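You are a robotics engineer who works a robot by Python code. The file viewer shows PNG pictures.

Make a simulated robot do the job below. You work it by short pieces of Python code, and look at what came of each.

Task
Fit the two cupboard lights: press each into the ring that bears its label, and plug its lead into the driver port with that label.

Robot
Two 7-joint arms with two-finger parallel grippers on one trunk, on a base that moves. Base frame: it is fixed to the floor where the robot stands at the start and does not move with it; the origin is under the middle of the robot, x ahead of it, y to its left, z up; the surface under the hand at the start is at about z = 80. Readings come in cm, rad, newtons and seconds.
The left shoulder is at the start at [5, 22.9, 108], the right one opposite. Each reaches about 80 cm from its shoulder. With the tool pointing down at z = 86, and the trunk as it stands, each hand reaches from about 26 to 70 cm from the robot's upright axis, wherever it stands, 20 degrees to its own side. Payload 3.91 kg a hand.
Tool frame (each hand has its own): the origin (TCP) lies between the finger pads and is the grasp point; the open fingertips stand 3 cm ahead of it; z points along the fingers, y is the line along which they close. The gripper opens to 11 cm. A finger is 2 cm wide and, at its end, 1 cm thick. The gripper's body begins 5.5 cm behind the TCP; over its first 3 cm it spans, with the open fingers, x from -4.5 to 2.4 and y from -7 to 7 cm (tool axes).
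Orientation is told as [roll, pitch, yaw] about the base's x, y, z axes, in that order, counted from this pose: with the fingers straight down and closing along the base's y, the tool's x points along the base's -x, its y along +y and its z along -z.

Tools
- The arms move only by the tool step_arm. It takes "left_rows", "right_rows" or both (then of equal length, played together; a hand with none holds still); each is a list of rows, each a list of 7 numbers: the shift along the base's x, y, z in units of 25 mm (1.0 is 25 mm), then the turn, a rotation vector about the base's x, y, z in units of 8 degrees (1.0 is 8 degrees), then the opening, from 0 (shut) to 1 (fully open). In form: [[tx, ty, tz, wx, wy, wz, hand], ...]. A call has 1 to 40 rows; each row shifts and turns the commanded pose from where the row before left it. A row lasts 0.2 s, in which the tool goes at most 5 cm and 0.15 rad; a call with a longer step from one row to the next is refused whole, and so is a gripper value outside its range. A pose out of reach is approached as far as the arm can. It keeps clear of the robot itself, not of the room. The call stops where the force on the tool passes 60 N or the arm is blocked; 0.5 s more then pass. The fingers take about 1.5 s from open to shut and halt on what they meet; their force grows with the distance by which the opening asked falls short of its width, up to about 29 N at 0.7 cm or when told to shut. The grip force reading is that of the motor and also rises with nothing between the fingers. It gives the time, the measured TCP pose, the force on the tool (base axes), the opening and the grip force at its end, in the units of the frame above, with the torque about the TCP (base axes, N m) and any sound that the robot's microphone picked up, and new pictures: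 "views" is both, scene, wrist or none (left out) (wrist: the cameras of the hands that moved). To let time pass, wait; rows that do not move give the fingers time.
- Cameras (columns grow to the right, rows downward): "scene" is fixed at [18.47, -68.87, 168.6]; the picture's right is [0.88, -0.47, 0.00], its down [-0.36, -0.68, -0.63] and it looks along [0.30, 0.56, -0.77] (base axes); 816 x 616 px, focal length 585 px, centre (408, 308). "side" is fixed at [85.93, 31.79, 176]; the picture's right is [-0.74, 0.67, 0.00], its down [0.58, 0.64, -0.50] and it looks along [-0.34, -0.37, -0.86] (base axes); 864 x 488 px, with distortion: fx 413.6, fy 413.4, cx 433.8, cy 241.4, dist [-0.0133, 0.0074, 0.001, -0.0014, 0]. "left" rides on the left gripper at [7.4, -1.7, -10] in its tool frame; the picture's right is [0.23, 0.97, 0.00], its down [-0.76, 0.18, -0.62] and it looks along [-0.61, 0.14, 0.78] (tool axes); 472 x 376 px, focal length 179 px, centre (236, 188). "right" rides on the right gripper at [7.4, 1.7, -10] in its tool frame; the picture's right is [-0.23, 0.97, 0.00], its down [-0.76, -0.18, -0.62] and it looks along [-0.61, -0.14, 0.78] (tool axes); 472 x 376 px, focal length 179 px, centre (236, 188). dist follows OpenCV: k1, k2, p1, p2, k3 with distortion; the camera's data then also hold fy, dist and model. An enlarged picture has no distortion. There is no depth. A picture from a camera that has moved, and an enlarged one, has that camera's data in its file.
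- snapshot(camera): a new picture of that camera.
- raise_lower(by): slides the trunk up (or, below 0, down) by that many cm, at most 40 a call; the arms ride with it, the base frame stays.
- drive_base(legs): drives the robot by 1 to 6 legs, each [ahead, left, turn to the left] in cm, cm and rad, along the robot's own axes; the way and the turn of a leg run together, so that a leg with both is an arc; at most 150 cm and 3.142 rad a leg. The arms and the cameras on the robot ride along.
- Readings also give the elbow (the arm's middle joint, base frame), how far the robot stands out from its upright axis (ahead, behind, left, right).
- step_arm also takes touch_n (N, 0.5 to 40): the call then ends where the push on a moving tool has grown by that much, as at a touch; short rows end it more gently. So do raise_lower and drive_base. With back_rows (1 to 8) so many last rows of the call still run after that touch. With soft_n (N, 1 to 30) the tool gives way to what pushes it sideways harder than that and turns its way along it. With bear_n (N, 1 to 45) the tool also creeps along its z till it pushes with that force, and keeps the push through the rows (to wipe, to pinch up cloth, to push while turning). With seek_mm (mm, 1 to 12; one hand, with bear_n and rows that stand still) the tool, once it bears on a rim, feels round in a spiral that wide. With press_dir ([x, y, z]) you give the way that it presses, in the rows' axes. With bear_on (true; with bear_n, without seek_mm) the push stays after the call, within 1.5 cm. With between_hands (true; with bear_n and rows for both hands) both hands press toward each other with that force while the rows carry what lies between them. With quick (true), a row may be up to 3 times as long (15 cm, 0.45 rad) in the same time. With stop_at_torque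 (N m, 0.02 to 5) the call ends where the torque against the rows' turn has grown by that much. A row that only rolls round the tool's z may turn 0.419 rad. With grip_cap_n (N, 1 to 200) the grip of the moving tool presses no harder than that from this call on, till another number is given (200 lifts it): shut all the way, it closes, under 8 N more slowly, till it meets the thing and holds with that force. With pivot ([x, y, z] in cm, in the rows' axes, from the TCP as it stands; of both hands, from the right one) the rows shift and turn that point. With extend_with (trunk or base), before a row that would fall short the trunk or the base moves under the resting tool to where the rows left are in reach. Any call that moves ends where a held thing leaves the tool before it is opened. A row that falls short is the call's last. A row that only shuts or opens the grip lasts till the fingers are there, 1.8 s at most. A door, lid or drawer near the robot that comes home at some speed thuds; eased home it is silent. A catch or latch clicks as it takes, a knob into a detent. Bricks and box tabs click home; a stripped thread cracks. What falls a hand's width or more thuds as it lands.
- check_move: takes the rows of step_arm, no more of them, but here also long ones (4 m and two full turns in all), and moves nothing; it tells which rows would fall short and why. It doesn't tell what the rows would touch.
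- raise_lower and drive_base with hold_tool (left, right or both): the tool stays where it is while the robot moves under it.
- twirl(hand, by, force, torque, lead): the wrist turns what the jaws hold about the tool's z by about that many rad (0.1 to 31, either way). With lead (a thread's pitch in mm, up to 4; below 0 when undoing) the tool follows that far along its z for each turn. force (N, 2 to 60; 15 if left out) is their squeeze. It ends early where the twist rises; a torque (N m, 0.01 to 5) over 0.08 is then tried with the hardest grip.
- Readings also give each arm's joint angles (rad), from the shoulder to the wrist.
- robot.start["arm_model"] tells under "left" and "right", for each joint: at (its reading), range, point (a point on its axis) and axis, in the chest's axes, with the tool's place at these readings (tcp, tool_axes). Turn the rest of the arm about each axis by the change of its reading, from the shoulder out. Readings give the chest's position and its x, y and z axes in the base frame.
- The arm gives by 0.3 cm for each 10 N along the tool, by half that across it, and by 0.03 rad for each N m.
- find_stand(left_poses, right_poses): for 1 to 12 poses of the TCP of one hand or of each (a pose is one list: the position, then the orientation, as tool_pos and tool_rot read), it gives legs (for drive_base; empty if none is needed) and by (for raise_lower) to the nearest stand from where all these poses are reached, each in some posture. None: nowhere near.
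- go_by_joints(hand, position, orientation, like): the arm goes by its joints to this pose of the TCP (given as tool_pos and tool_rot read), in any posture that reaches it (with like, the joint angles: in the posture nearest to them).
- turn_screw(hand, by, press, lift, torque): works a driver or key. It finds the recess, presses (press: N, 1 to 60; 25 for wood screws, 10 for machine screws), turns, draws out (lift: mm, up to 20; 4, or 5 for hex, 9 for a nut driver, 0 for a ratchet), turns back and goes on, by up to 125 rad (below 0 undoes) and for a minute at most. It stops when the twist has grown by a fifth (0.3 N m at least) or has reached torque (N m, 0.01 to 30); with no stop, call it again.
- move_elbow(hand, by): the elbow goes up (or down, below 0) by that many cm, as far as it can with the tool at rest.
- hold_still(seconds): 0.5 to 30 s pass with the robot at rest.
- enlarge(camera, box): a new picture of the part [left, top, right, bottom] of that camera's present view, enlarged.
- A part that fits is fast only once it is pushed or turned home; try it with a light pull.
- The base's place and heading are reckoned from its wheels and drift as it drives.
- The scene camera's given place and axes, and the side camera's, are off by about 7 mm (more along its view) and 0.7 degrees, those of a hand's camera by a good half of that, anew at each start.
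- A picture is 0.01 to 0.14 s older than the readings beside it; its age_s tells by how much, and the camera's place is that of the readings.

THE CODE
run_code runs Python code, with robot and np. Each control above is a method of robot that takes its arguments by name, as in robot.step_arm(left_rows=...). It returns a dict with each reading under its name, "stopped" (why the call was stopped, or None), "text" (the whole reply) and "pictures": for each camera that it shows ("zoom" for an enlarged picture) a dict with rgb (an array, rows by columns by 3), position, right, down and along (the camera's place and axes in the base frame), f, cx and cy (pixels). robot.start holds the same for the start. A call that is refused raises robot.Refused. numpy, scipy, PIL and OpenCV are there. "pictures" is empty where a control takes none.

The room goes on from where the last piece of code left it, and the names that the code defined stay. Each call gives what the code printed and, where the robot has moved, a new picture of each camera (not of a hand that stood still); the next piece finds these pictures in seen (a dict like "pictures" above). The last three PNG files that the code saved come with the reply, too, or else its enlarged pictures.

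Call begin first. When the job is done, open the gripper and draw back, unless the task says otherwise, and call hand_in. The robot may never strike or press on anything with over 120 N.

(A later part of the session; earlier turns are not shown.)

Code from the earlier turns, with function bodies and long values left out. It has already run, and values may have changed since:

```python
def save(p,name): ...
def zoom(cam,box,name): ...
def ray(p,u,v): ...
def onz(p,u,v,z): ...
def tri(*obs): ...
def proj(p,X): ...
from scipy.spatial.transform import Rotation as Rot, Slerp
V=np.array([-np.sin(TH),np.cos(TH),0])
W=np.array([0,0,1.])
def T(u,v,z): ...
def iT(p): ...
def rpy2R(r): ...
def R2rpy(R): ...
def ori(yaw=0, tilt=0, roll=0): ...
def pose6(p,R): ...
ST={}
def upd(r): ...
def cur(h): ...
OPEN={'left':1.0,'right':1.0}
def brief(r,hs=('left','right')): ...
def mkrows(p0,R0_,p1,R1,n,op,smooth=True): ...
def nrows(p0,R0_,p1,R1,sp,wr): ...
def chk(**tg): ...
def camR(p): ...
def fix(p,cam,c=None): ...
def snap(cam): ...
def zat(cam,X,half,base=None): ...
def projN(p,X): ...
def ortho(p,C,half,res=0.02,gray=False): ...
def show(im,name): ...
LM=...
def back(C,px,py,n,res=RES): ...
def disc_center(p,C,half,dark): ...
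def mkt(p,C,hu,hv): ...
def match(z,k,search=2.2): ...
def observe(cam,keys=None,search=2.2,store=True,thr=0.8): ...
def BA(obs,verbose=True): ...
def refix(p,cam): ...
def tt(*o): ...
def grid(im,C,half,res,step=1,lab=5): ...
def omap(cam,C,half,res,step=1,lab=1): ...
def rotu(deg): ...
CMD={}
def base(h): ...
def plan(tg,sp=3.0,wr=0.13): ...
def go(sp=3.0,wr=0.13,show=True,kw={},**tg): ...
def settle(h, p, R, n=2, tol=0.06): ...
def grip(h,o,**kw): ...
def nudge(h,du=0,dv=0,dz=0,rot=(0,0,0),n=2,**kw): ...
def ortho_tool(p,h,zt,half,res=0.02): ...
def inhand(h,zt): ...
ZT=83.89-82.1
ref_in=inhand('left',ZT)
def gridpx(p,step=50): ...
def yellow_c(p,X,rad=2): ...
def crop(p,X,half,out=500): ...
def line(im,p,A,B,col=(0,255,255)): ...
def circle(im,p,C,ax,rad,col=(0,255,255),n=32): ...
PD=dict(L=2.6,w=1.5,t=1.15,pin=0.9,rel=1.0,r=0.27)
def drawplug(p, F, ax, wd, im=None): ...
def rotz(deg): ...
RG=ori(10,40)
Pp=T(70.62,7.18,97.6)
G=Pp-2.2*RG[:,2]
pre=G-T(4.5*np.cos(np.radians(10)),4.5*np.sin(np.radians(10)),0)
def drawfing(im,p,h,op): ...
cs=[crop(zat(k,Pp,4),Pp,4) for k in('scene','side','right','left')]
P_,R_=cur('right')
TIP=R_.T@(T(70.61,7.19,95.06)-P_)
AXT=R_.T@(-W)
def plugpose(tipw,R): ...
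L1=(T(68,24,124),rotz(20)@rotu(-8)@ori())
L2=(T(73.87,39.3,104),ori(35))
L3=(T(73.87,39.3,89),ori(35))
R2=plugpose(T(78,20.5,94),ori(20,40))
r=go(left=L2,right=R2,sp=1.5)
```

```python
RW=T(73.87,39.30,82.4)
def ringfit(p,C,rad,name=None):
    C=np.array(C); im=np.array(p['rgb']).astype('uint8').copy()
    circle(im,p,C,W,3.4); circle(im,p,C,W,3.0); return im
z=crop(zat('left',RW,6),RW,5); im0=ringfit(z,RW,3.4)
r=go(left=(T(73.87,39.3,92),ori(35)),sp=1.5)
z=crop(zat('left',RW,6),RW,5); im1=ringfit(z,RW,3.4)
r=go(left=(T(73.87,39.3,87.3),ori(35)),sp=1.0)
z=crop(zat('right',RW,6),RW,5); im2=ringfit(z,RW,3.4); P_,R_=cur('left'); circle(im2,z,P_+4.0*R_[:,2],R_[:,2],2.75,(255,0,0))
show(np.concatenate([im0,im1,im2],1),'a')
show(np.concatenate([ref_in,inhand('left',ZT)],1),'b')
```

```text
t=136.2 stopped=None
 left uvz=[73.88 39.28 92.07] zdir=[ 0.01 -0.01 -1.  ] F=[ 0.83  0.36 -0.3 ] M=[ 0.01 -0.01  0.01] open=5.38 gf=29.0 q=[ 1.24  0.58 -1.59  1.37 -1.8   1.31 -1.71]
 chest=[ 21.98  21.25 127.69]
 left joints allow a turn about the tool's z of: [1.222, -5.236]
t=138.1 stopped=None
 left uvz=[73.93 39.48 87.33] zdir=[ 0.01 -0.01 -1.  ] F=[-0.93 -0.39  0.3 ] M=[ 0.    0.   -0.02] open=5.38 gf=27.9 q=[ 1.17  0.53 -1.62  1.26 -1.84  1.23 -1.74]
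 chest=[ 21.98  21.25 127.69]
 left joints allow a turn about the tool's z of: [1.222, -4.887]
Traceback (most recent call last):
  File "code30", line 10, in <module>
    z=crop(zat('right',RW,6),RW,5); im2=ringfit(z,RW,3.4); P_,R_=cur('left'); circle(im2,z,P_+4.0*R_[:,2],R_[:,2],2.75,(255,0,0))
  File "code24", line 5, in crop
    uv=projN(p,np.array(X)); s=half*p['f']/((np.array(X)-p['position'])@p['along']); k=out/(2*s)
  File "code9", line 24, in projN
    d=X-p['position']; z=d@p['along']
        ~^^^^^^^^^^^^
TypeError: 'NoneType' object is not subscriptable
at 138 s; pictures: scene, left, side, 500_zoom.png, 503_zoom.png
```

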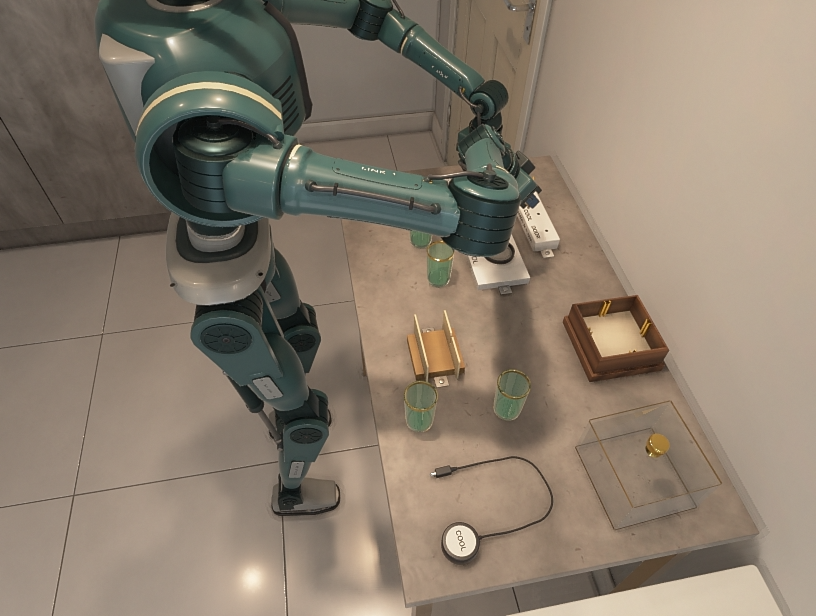

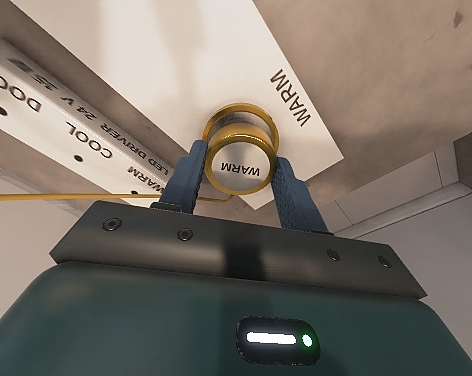

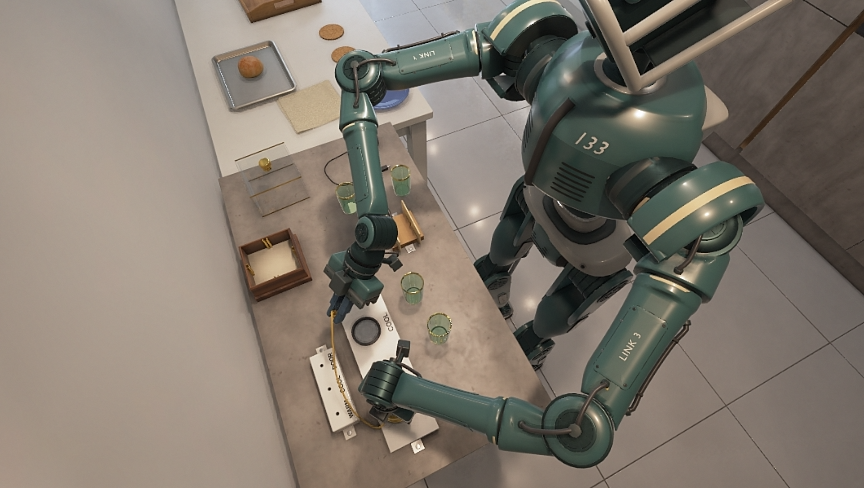

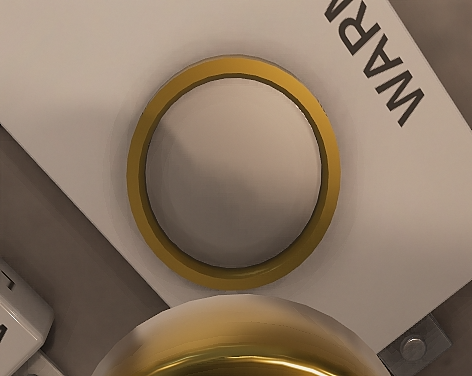

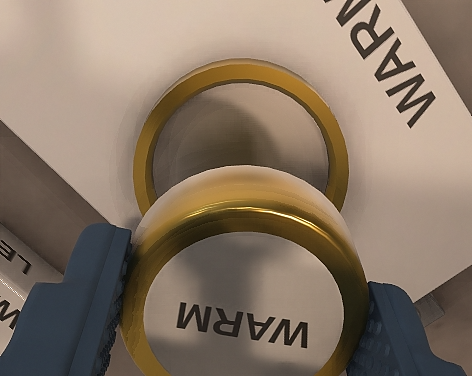

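```python
r=go(right=plugpose(T(79.5,22.5,91),ori(20,40)),sp=1.0)
z=crop(zat('left',RW,6),RW,5); im2=ringfit(z,RW,3.4); P_,R_=cur('left'); circle(im2,z,P_+4.0*R_[:,2],R_[:,2],2.75,(255,0,0))
show(np.concatenate([im0,im1,im2],1),'a')
show(np.concatenate([ref_in,inhand('left',ZT)],1),'b')
brief(r)
```

```text
t=139.8 stopped=None
 right uvz=[78.16 21.97 94.99] zdir=[ 0.6   0.21 -0.77] F=[1.14 0.04 1.  ] M=[0.01 0.01 0.02] open=1.11 gf=28.7 q=[ 1.38  0.27 -1.9   1.48 -2.47  0.87 -1.81]
 chest=[ 21.97  21.24 127.69]
 right joints allow a turn about the tool's z of: [5.411, -1.745]
t=139.8 stopped=None
 left uvz=[73.92 39.5  87.36] zdir=[ 0.01 -0.01 -1.  ] F=[-0.57 -0.18 -0.5 ] M=[ 0.03 -0.01 -0.02] open=5.38 gf=28.8 q=[ 1.17  0.53 -1.62  1.26 -1.84  1.23 -1.74]
 right uvz=[78.16 21.97 94.99] zdir=[ 0.6   0.21 -0.77] F=[1.14 0.04 1.  ] M=[0.01 0.01 0.02] open=1.11 gf=28.7 q=[ 1.38  0.27 -1.9   1.48 -2.47  0.87 -1.81]
 chest=[ 21.97  21.24 127.69]
 right joints allow a turn about the tool's z of: [5.411, -1.745]
at 140 s; pictures: scene, right, side, a.png, b.png
```

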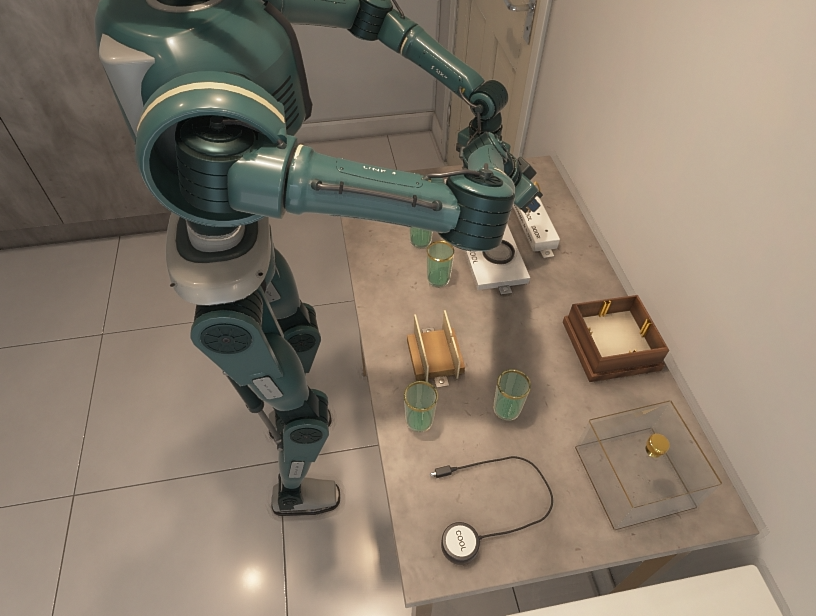

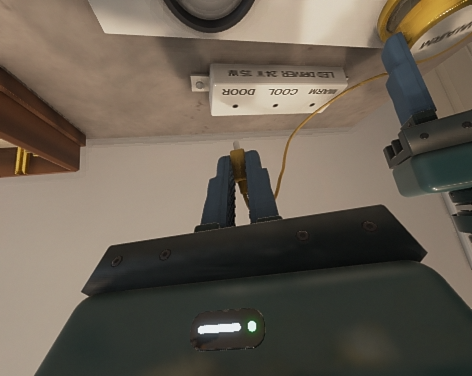

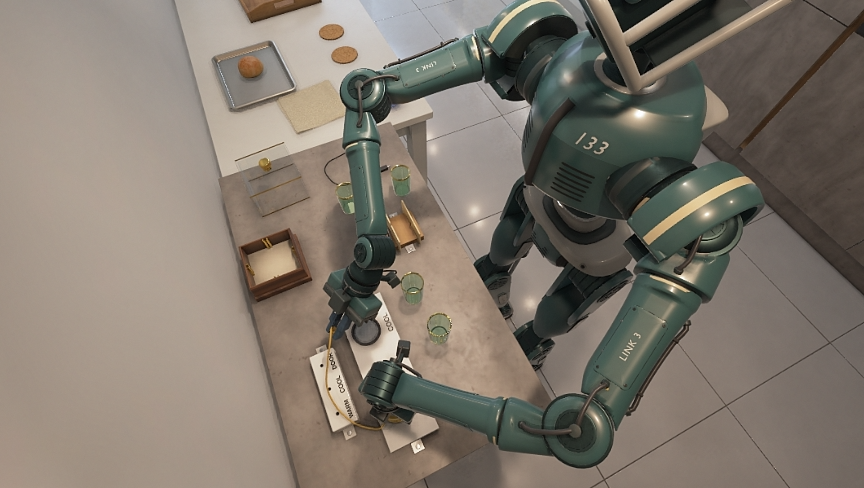

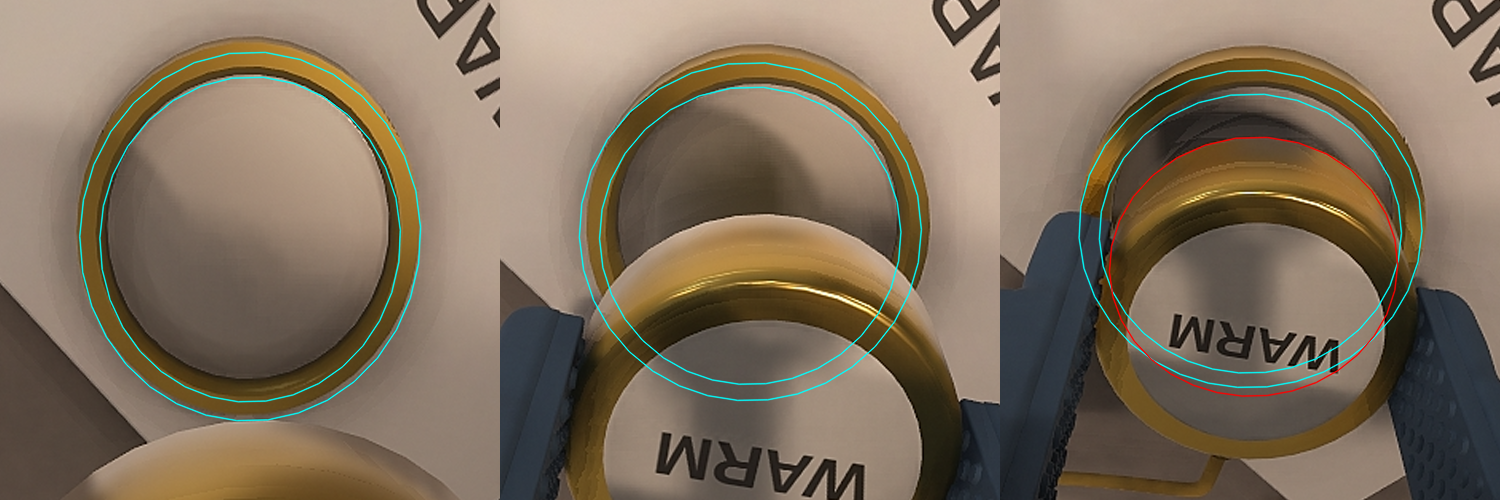

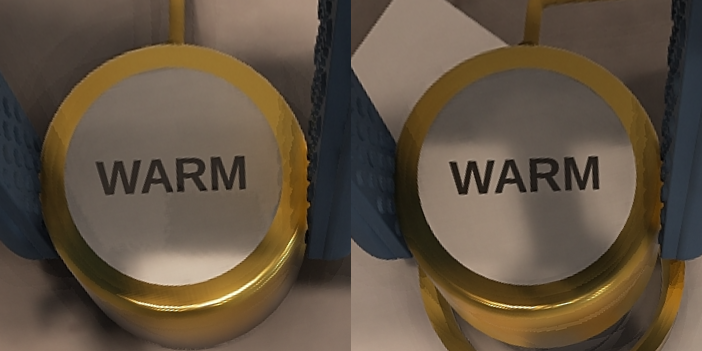

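```python
observe('left',['tw','dw','pw','pc','pd'],search=1.0,store=False,thr=0.6)
observe('right',['tw','dw','pw','pc','pd','dd'],search=1.0,store=False,thr=0.6)
observe('side',['tw','dw','pw','pc','pd','dd'],search=1.0,store=False,thr=0.6)
C=T(73.87,39.3,82.4)
show(omap('left',C,4.5,0.012),'a')
print(ST['robot x, y, heading'],ST['chest axes'])
```

```text
left tw(0.91)[-0.16 -0.12] dw(0.77)[-0.2 -0.1] pw(0.86)[-0.2 -0.1] pc(0.96)[-0.2  -0.08]
right dw(0.94)[0.08 0.12] pw(0.95)[0.1 0.1] pc(0.96)[0.08 0.08] pd(0.89)[0.06 0.04] dd(0.98)[0.06 0.04]
side dw(0.95)[0.   0.02] pw(0.83)[-0.02 -0.02] pc(0.79)[0. 0.] pd(0.87)[-0.02  0.  ] dd(0.93)[0. 0.]
[27.39, 14.15, -0.3] [[0.9546, -0.2978, 0.0], [0.2978, 0.9546, 0.0], [0.0, 0.0, 1.0]]
at 140 s; pictures: a.png
```

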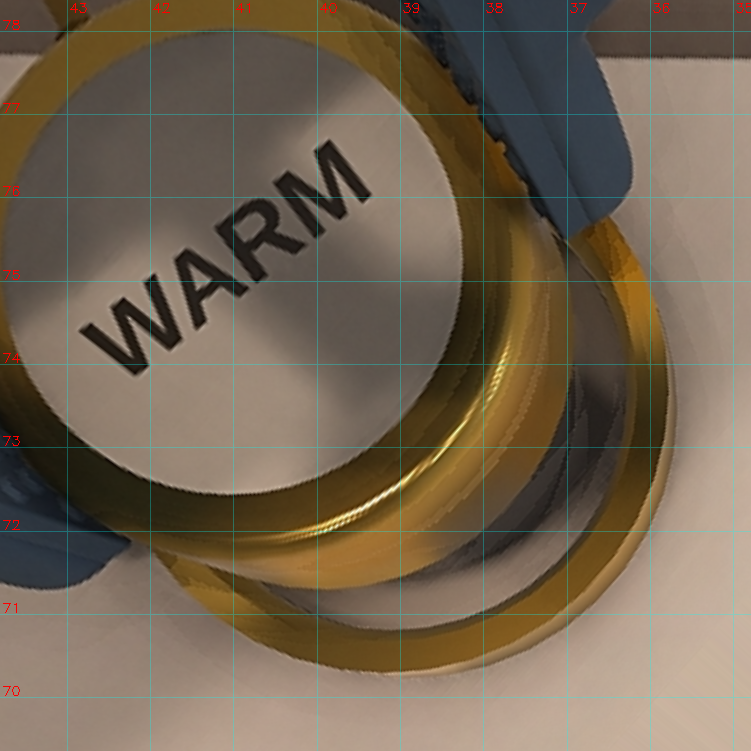

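```python
print(np.degrees(iT(Rot.from_matrix(cur('left')[1]@ori(35).T).as_rotvec())))
r=nudge('left',-0.2,-0.25,-0.4,(0.3,0.3,0),n=3)
observe('left',['tw','pc'],search=1.0,store=False,thr=0.6)
print(np.degrees(iT(Rot.from_matrix(cur('left')[1]@ori(35).T).as_rotvec())))
r=nudge('left',0,0,-1.6,n=24,touch_n=5)
observe('left',['tw','pc'],search=1.0,store=False,thr=0.6)
show(zat('left',RW,6)['rgb'],'a'); show(zat('right',RW+T(2,-3,0),6)['rgb'],'b')
```

```text
[-0.36 -0.39 -0.11]
t=140.7 stopped=None
 left uvz=[73.86 39.2  87.  ] zdir=[ 0.  0. -1.] F=[-0.93  0.65  0.4 ] M=[-0.01  0.03 -0.01] open=5.38 gf=29.0 q=[ 1.17  0.52 -1.62  1.26 -1.84  1.23 -1.74]
 chest=[ 21.97  21.25 127.69]
 left joints allow a turn about the tool's z of: [1.222, -4.887]
left tw(0.93)[-0.14 -0.16] pc(0.98)[-0.04 -0.22]
[ 0.29 -0.01 -0.11]
t=145.5 stopped=stopped in row 21 (left hand): the force on the tool changed by as much as was asked; the commanded pose now lies on the row's line, as far along as the tool got
 left uvz=[73.67 39.23 85.91] zdir=[ 0.  0. -1.] F=[ 0.2  -0.98 -0.1 ] M=[-0.08 -0.1   0.01] open=5.38 gf=28.6 q=[ 1.15  0.51 -1.63  1.23 -1.85  1.21 -1.74]
 chest=[ 21.96  21.24 127.68]
 left joints allow a turn about the tool's z of: [1.222, -4.887] | heard: snap | stopped in row 21 (left hand): the force on the tool changed by as much as was asked; the commanded pose now lies on the row's line, as far along as the tool got
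left tw(0.93)[-0.12 -0.02] pc(0.99)[-0.02 -0.04]
at 145 s; pictures: scene, left, side, a.png, b.png
```

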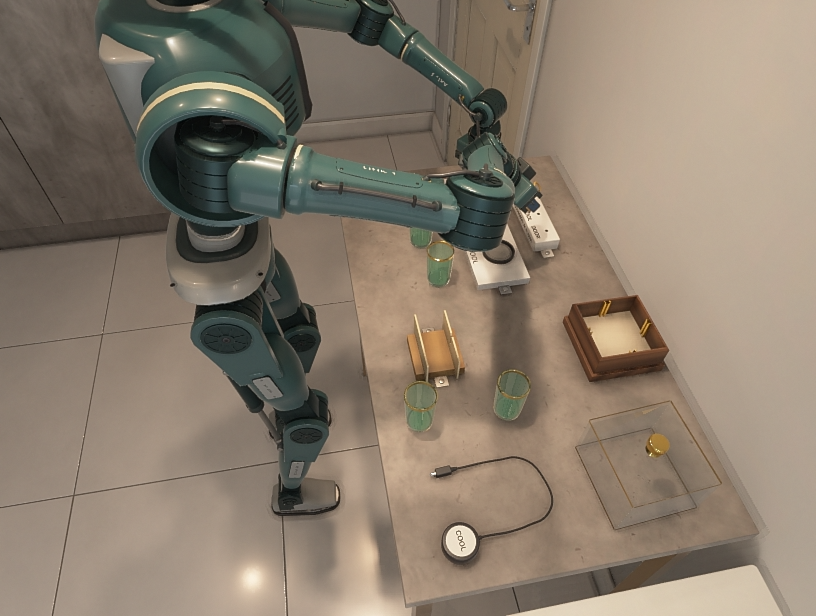

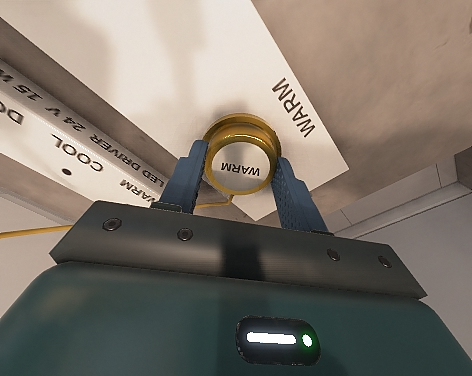

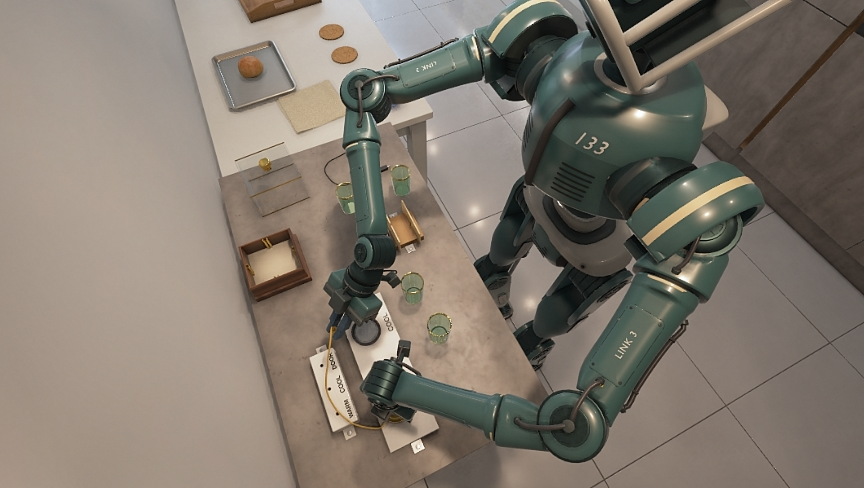

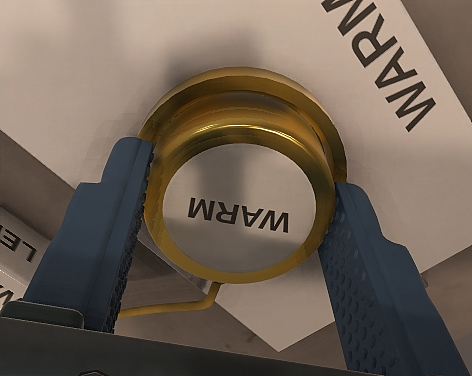

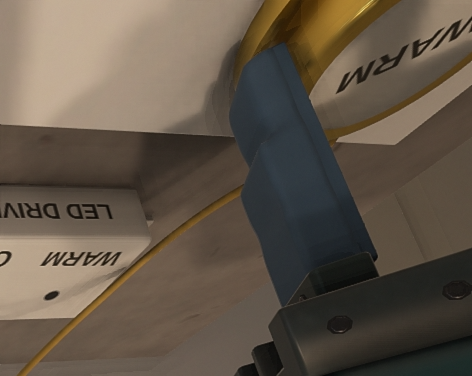

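```python
r=upd(robot.step_arm(left_rows=[[0]*7]*8,bear_n=15)); brief(r,['left'])
r=upd(robot.hold_still(seconds=0.6)); brief(r,['left'])
show(np.concatenate([ref_in,inhand('left',ZT)],1),'b')
```

```text
t=147.2 stopped=None
 left uvz=[73.66 39.23 85.91] zdir=[ 0.  0. -1.] F=[-4.58  3.29 14.7 ] M=[ 0.01  0.04 -0.02] open=5.38 gf=28.7 q=[ 1.15  0.5  -1.63  1.22 -1.85  1.21 -1.75]
 chest=[ 21.76  21.31 127.77]
 left joints allow a turn about the tool's z of: [1.222, -4.887]
t=147.8 stopped=None
 left uvz=[73.66 39.23 85.91] zdir=[ 0.  0. -1.] F=[-3.77  2.71 13.6 ] M=[-0.04  0.04 -0.03] open=5.38 gf=28.5 q=[ 1.15  0.5  -1.63  1.22 -1.85  1.21 -1.75]
 chest=[ 21.76  21.32 127.77]
at 148 s; pictures: scene, side, b.png
```

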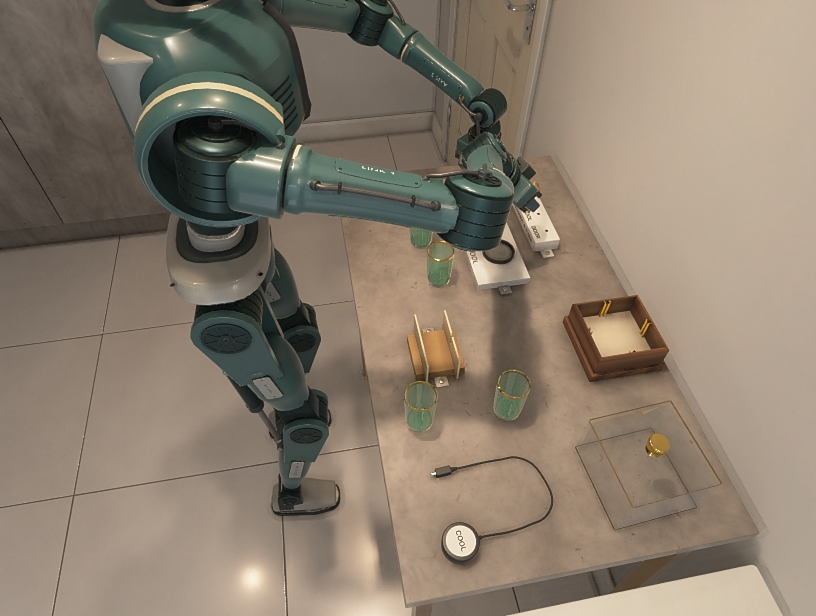

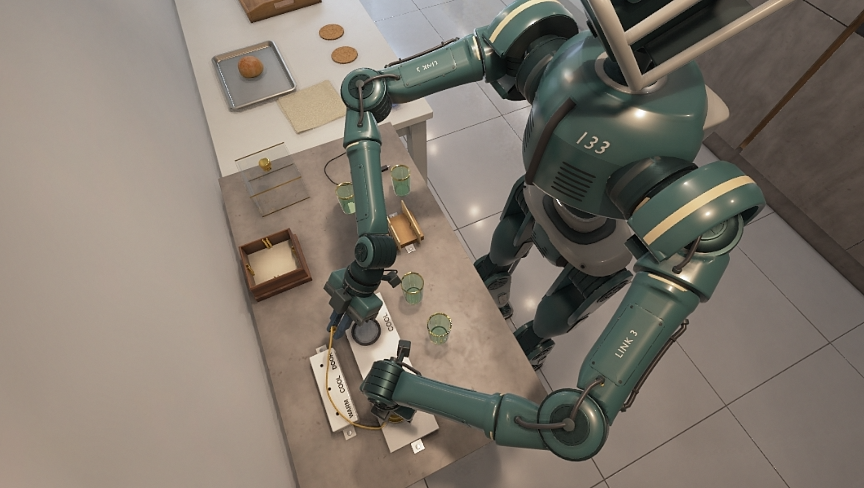

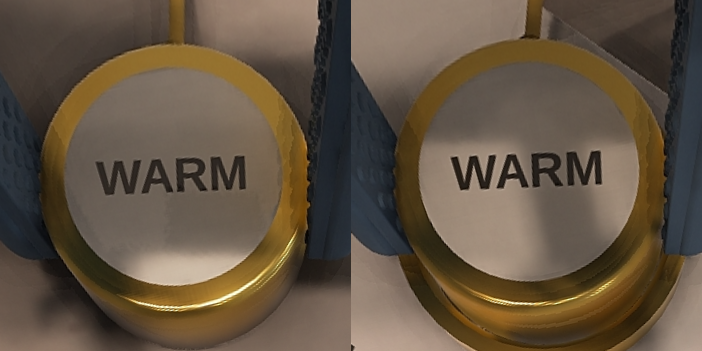

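```python
def pulltest(h,lim=3.0,step=0.06,n=16):
    for i in range(n):
        r=upd(robot.step_arm(**{h+'_rows':[[0,0,step/2.5,0,0,0,OPEN[h]]]+[[0]*6+[OPEN[h]]]*2}))
        f=iT(r[h+'_force']); print(i,iT(cur(h)[0]),f,[l for l in r['text'].split('\n') if 'heard' in l])
        if f[2]<-lim: break
    return r
r=pulltest('left')
```

```text
0 [73.66 39.23 85.91] [-4.23  3.19 13.3 ] []
1 [73.66 39.23 85.91] [-3.69  1.79 12.1 ] []
2 [73.66 39.23 85.91] [-2.91  1.3  10.1 ] []
3 [73.66 39.23 85.91] [-3.6  1.5 10.5] []
4 [73.66 39.23 85.91] [-2.52  1.73  8.4 ] []
5 [73.67 39.23 85.91] [-3.95  1.6   5.4 ] []
6 [73.67 39.23 85.91] [-2.66  1.48  6.  ] []
7 [73.67 39.23 85.91] [-1.74  1.24  5.7 ] []
8 [73.65 39.24 85.91] [0.82 0.05 3.8 ] []
9 [73.65 39.24 85.91] [ 2.65 -0.12  2.3 ] []
10 [73.65 39.24 85.91] [ 3.39 -1.15 -0.3 ] []
11 [73.65 39.24 85.91] [ 2.85 -0.06  0.3 ] []
12 [73.65 39.24 85.91] [ 3.38 -0.11 -2.1 ] []
13 [73.65 39.24 85.91] [ 4.45 -1.87 -4.2 ] []
at 158 s; pictures: scene, side
```

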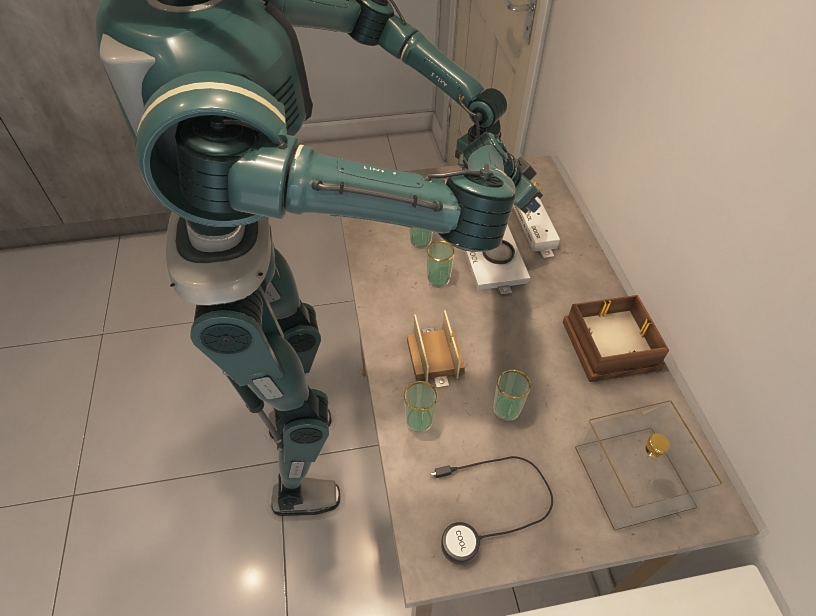

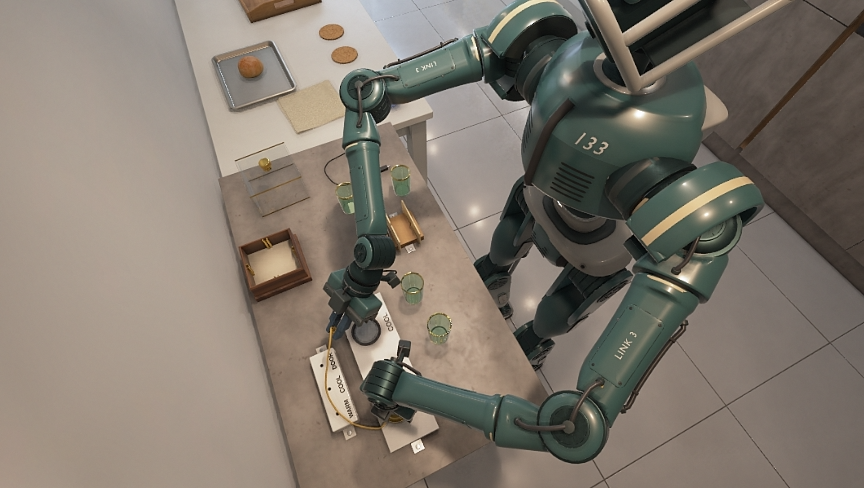

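```python
r=nudge('left',0,0,-0.2)
grip('left',0.66)
CMD.pop('left',None)
r=go(left=(T(73.5,39.5,96),ori(35)),sp=1.5)
LV=(T(76,52,97),ori(-25,0))
r=go(left=(T(70,52,100),ori(0)))
r=upd(robot.raise_lower(by=-14,hold_tool='both')); brief(r)
CMD.clear()
PW=LM['pw']
chk(right=[plugpose(PW+T(0,0,5),ori(28,40)),plugpose(PW+T(0,0,-1),ori(28,40))])
chk(left=[LV])
show(zat('side',T(78,35,83),12)['rgb'],'a')
```

```text
t=158.3 stopped=None
 left uvz=[73.65 39.24 85.91] zdir=[ 0.  0. -1.] F=[1.94 0.5  0.4 ] M=[-0.03 -0.09  0.03] open=5.38 gf=28.4 q=[ 1.15  0.51 -1.63  1.23 -1.85  1.21 -1.74]
 chest=[ 22.04  21.3  127.73]
 left joints allow a turn about the tool's z of: [1.222, -4.887]
t=159.5 stopped=None
 left uvz=[73.67 39.09 85.98] zdir=[ 0.  0. -1.] F=[-0.42 -0.34  0.6 ] M=[0.01 0.   0.  ] open=7.28 gf=0.1 q=[ 1.15  0.51 -1.63  1.24 -1.85  1.21 -1.74]
 chest=[ 22.    21.3  127.73]
 left joints allow a turn about the tool's z of: [1.222, -4.887]
t=162.0 stopped=None
 left uvz=[73.34 39.61 95.92] zdir=[-0.    0.01 -1.  ] F=[-0.23 -0.28 -0.2 ] M=[-0.01 -0.03  0.01] open=7.28 gf=0.0 q=[ 1.3   0.61 -1.57  1.45 -1.77  1.4  -1.68]
 chest=[ 21.99  21.31 127.73]
 left joints allow a turn about the tool's z of: [1.222, -4.712]
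t=164.1 stopped=None
 left uvz=[ 70.08  51.95 100.  ] zdir=[ 0. -0. -1.] F=[-0.1  -0.35  0.  ] M=[-0.02 -0.01  0.  ] open=7.28 gf=0.0 q=[ 1.38  0.99 -1.55  1.65 -1.69  1.44 -2.47]
 chest=[ 21.98  21.31 126.73]
 left joints allow a turn about the tool's z of: [0.524, -5.411]
t=166.9 stopped=None
 left uvz=[70.06 52.02 99.9 ] zdir=[-0. -0. -1.] F=[-1.32  0.22 -0.2 ] M=[-0.02 -0.01 -0.01] open=7.28 gf=0.1 q=[ 1.61  0.99 -1.44  1.66 -1.53  1.74 -2.46]
 right uvz=[78.03 21.93 95.07] zdir=[ 0.6   0.21 -0.77] F=[0.01 0.63 0.3 ] M=[-0.02  0.02 -0.01] open=1.11 gf=29.0 q=[ 1.65  0.34 -1.77  1.65 -2.15  1.05 -1.95]
 chest=[ 22.    21.34 112.76]
every row is in reach
left hand would fall short: row 4 (row 4: joint 7 at its end (1 is at the shoulder); short by 0.3 cm and 0.017 rad; another posture of the arm reaches the last pose; with extend_with the robot looks for a place from which the rows are in reach)
at 167 s; pictures: scene, left, side, a.png
```

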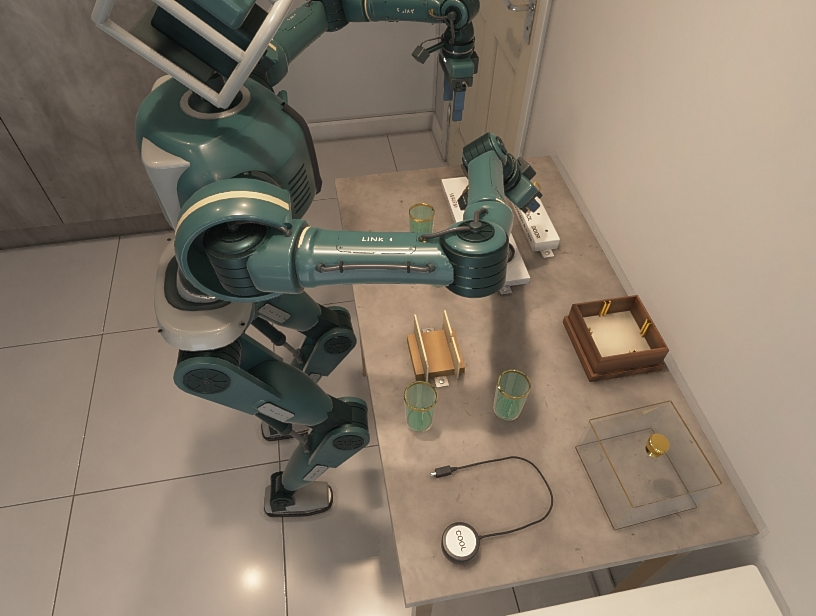

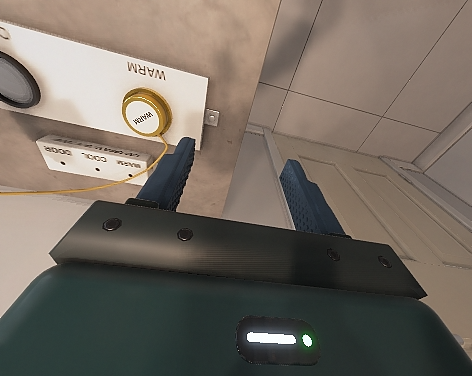

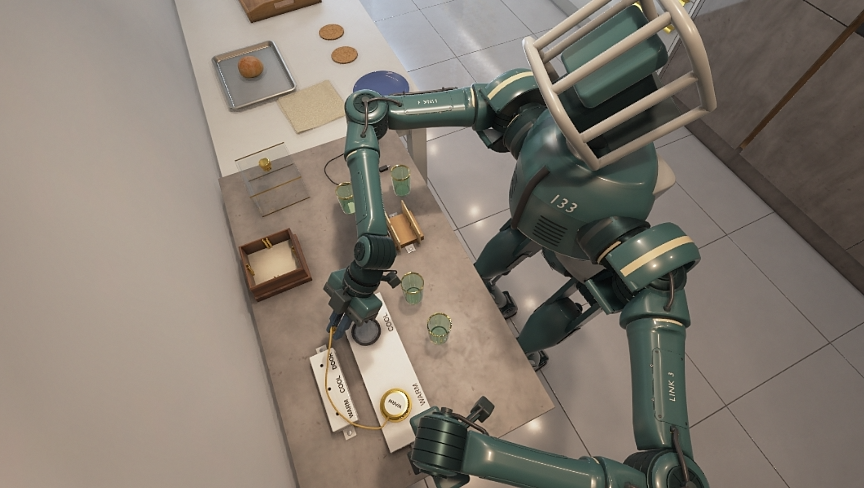

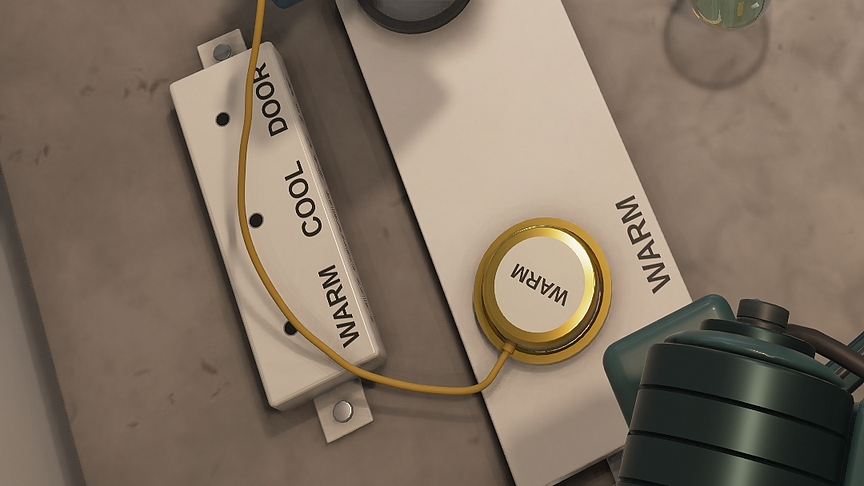

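```python
OPEN['left']=1.0
r=go(left=(T(74,57,99),ori(-15,0)))
RI=ori(26,40)
r=go(right=plugpose(PW+T(-2,-2,7),RI),sp=1.0)
r=go(right=plugpose(PW+T(0,0,3),RI),sp=1.0)
r=upd(robot.hold_still(seconds=1))
show(zat('side',T(83,38,83),14)['rgb'],'a')
def tipw(h='right'):
    P,R=cur(h); return P+R@TIP,R@AXT,R[:,1]
def plugviews(h,port,cams,half=3.5):
    t,ax,wd=tipw(h); out=[]; cs=[]
    for k in cams:
        C=(t+port)/2+W*0.8; z=zat(k,C,half)
        if z is None: continue
        x=crop(z,C,half); cs.append(x); im=drawplug(x,t-ax*PD['pin'],ax,wd); circle(im,x,port,W,0.35,(0,255,0)); out.append((gridpx(x),im))
    return cs,np.concatenate([np.concatenate([o[i] for o in out],1) for i in(0,1)],0)
cs,im=plugviews('right',PW,['right','left','scene']); show(im,'b')
print(iT(tipw()[0]),iT(tipw()[1]))
```

```text
t=168.0 stopped=None
 left uvz=[73.89 57.08 99.15] zdir=[-0.  0. -1.] F=[ 0.17  0.47 -0.8 ] M=[-0.01 -0.06  0.  ] open=10.97 gf=0.0 q=[ 1.6   0.96 -1.44  1.42 -1.58  1.73 -2.95]
 chest=[ 22.    21.34 112.77]
 left joints allow a turn about the tool's z of: [0.0, -5.934]
t=172.1 stopped=None
 right uvz=[81.98 32.99 93.95] zdir=[ 0.58  0.28 -0.77] F=[-0.34 -0.94  0.4 ] M=[-0.   -0.05 -0.03] open=1.11 gf=29.3 q=[ 1.59 -0.03 -1.74  1.16 -2.04  0.94 -2.19]
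 chest=[ 21.99  21.34 112.77]
 right joints allow a turn about the tool's z of: [5.76, -0.873]
t=174.0 stopped=None
 right uvz=[84.23 35.09 90.08] zdir=[ 0.58  0.28 -0.77] F=[ 0.95 -0.02 -0.3 ] M=[ 0.01 -0.01 -0.03] open=1.11 gf=29.1 q=[ 1.5  -0.15 -1.76  0.92 -2.03  0.85 -2.29]
 chest=[ 22.    21.34 112.77]
 right joints allow a turn about the tool's z of: [5.76, -0.698]
[85.55 35.69 86.03] [ 0. -0. -1.]
at 175 s; pictures: scene, right, left, side, a.png, b.png
```

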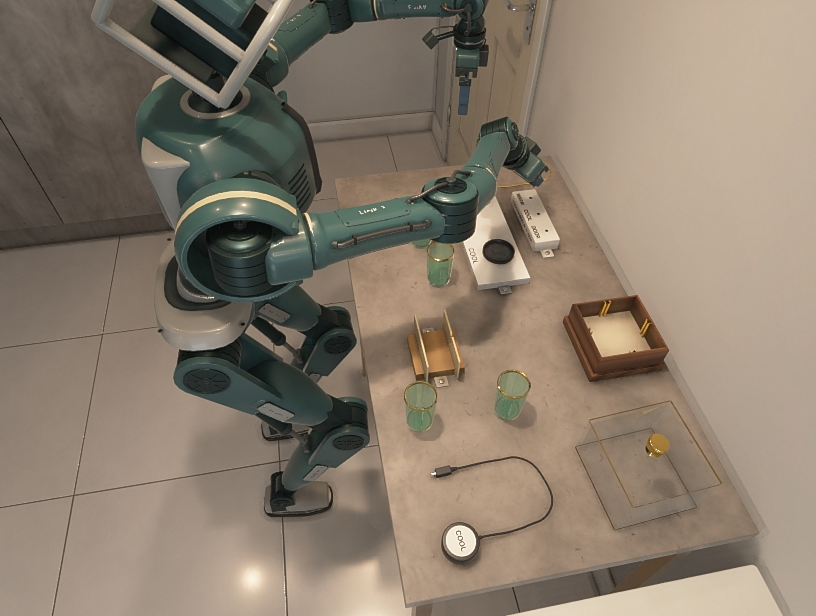

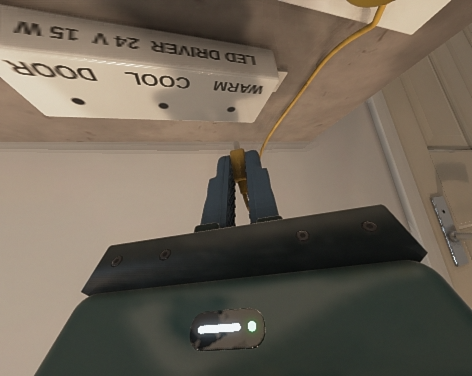

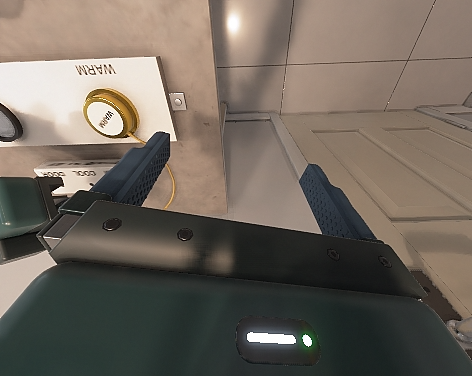

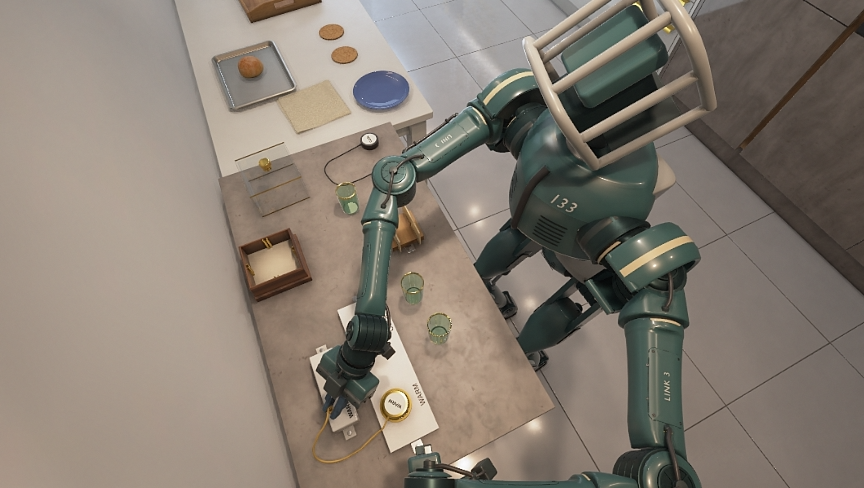

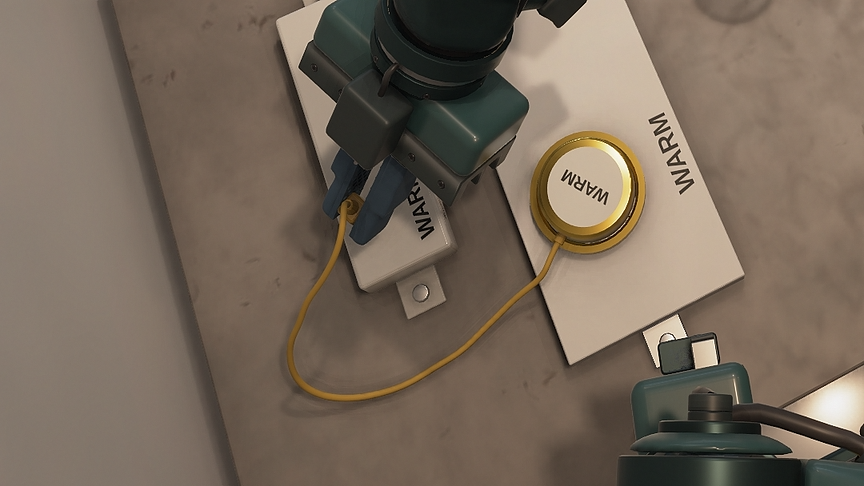

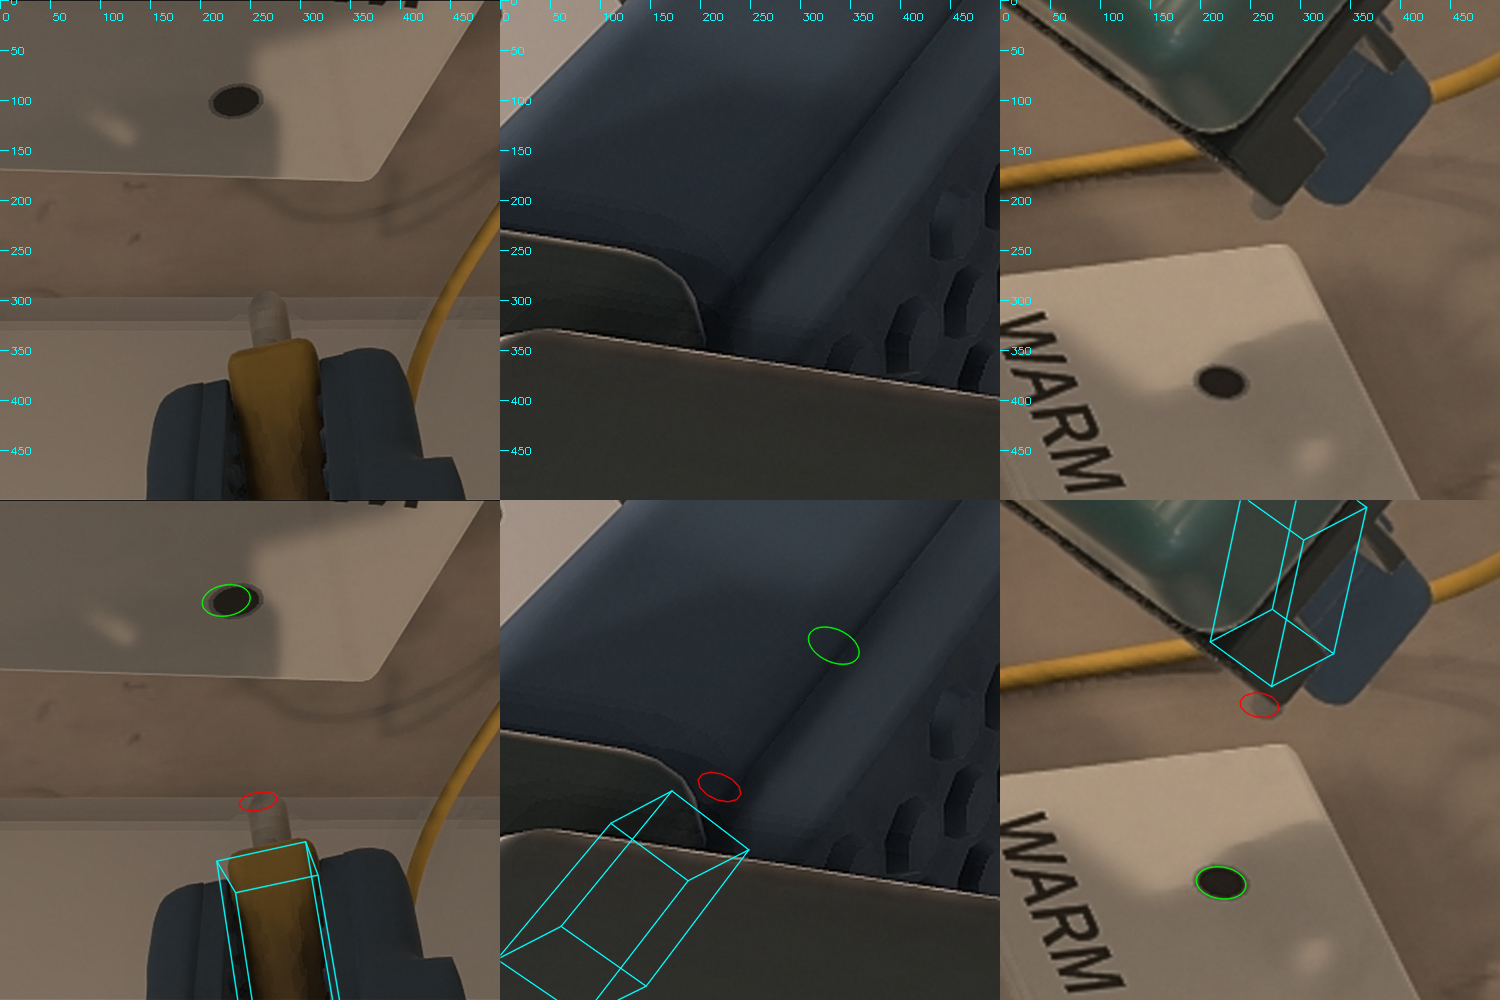

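```python
r=go(right=plugpose(PW+T(-0.08,0,0.5),RI),sp=0.6)
r=upd(robot.hold_still(seconds=0.5))
cs,im=plugviews('right',PW,['right','scene'],2.0); show(im,'b')
print(iT(tipw()[0]),iT(tipw()[1]),iT(PW))
```

```text
t=176.6 stopped=None
 right uvz=[84.19 34.88 87.53] zdir=[ 0.58  0.28 -0.77] F=[-0.34  0.42  0.2 ] M=[0.02 0.02 0.  ] open=1.11 gf=28.7 q=[ 1.45 -0.16 -1.79  0.89 -2.06  0.81 -2.27]
 chest=[ 21.99  21.34 112.77]
 right joints allow a turn about the tool's z of: [5.76, -0.698]
[85.52 35.49 83.43] [ 0. -0. -1.] [85.57 35.69 82.84]
at 177 s; pictures: scene, right, side, b.png
```

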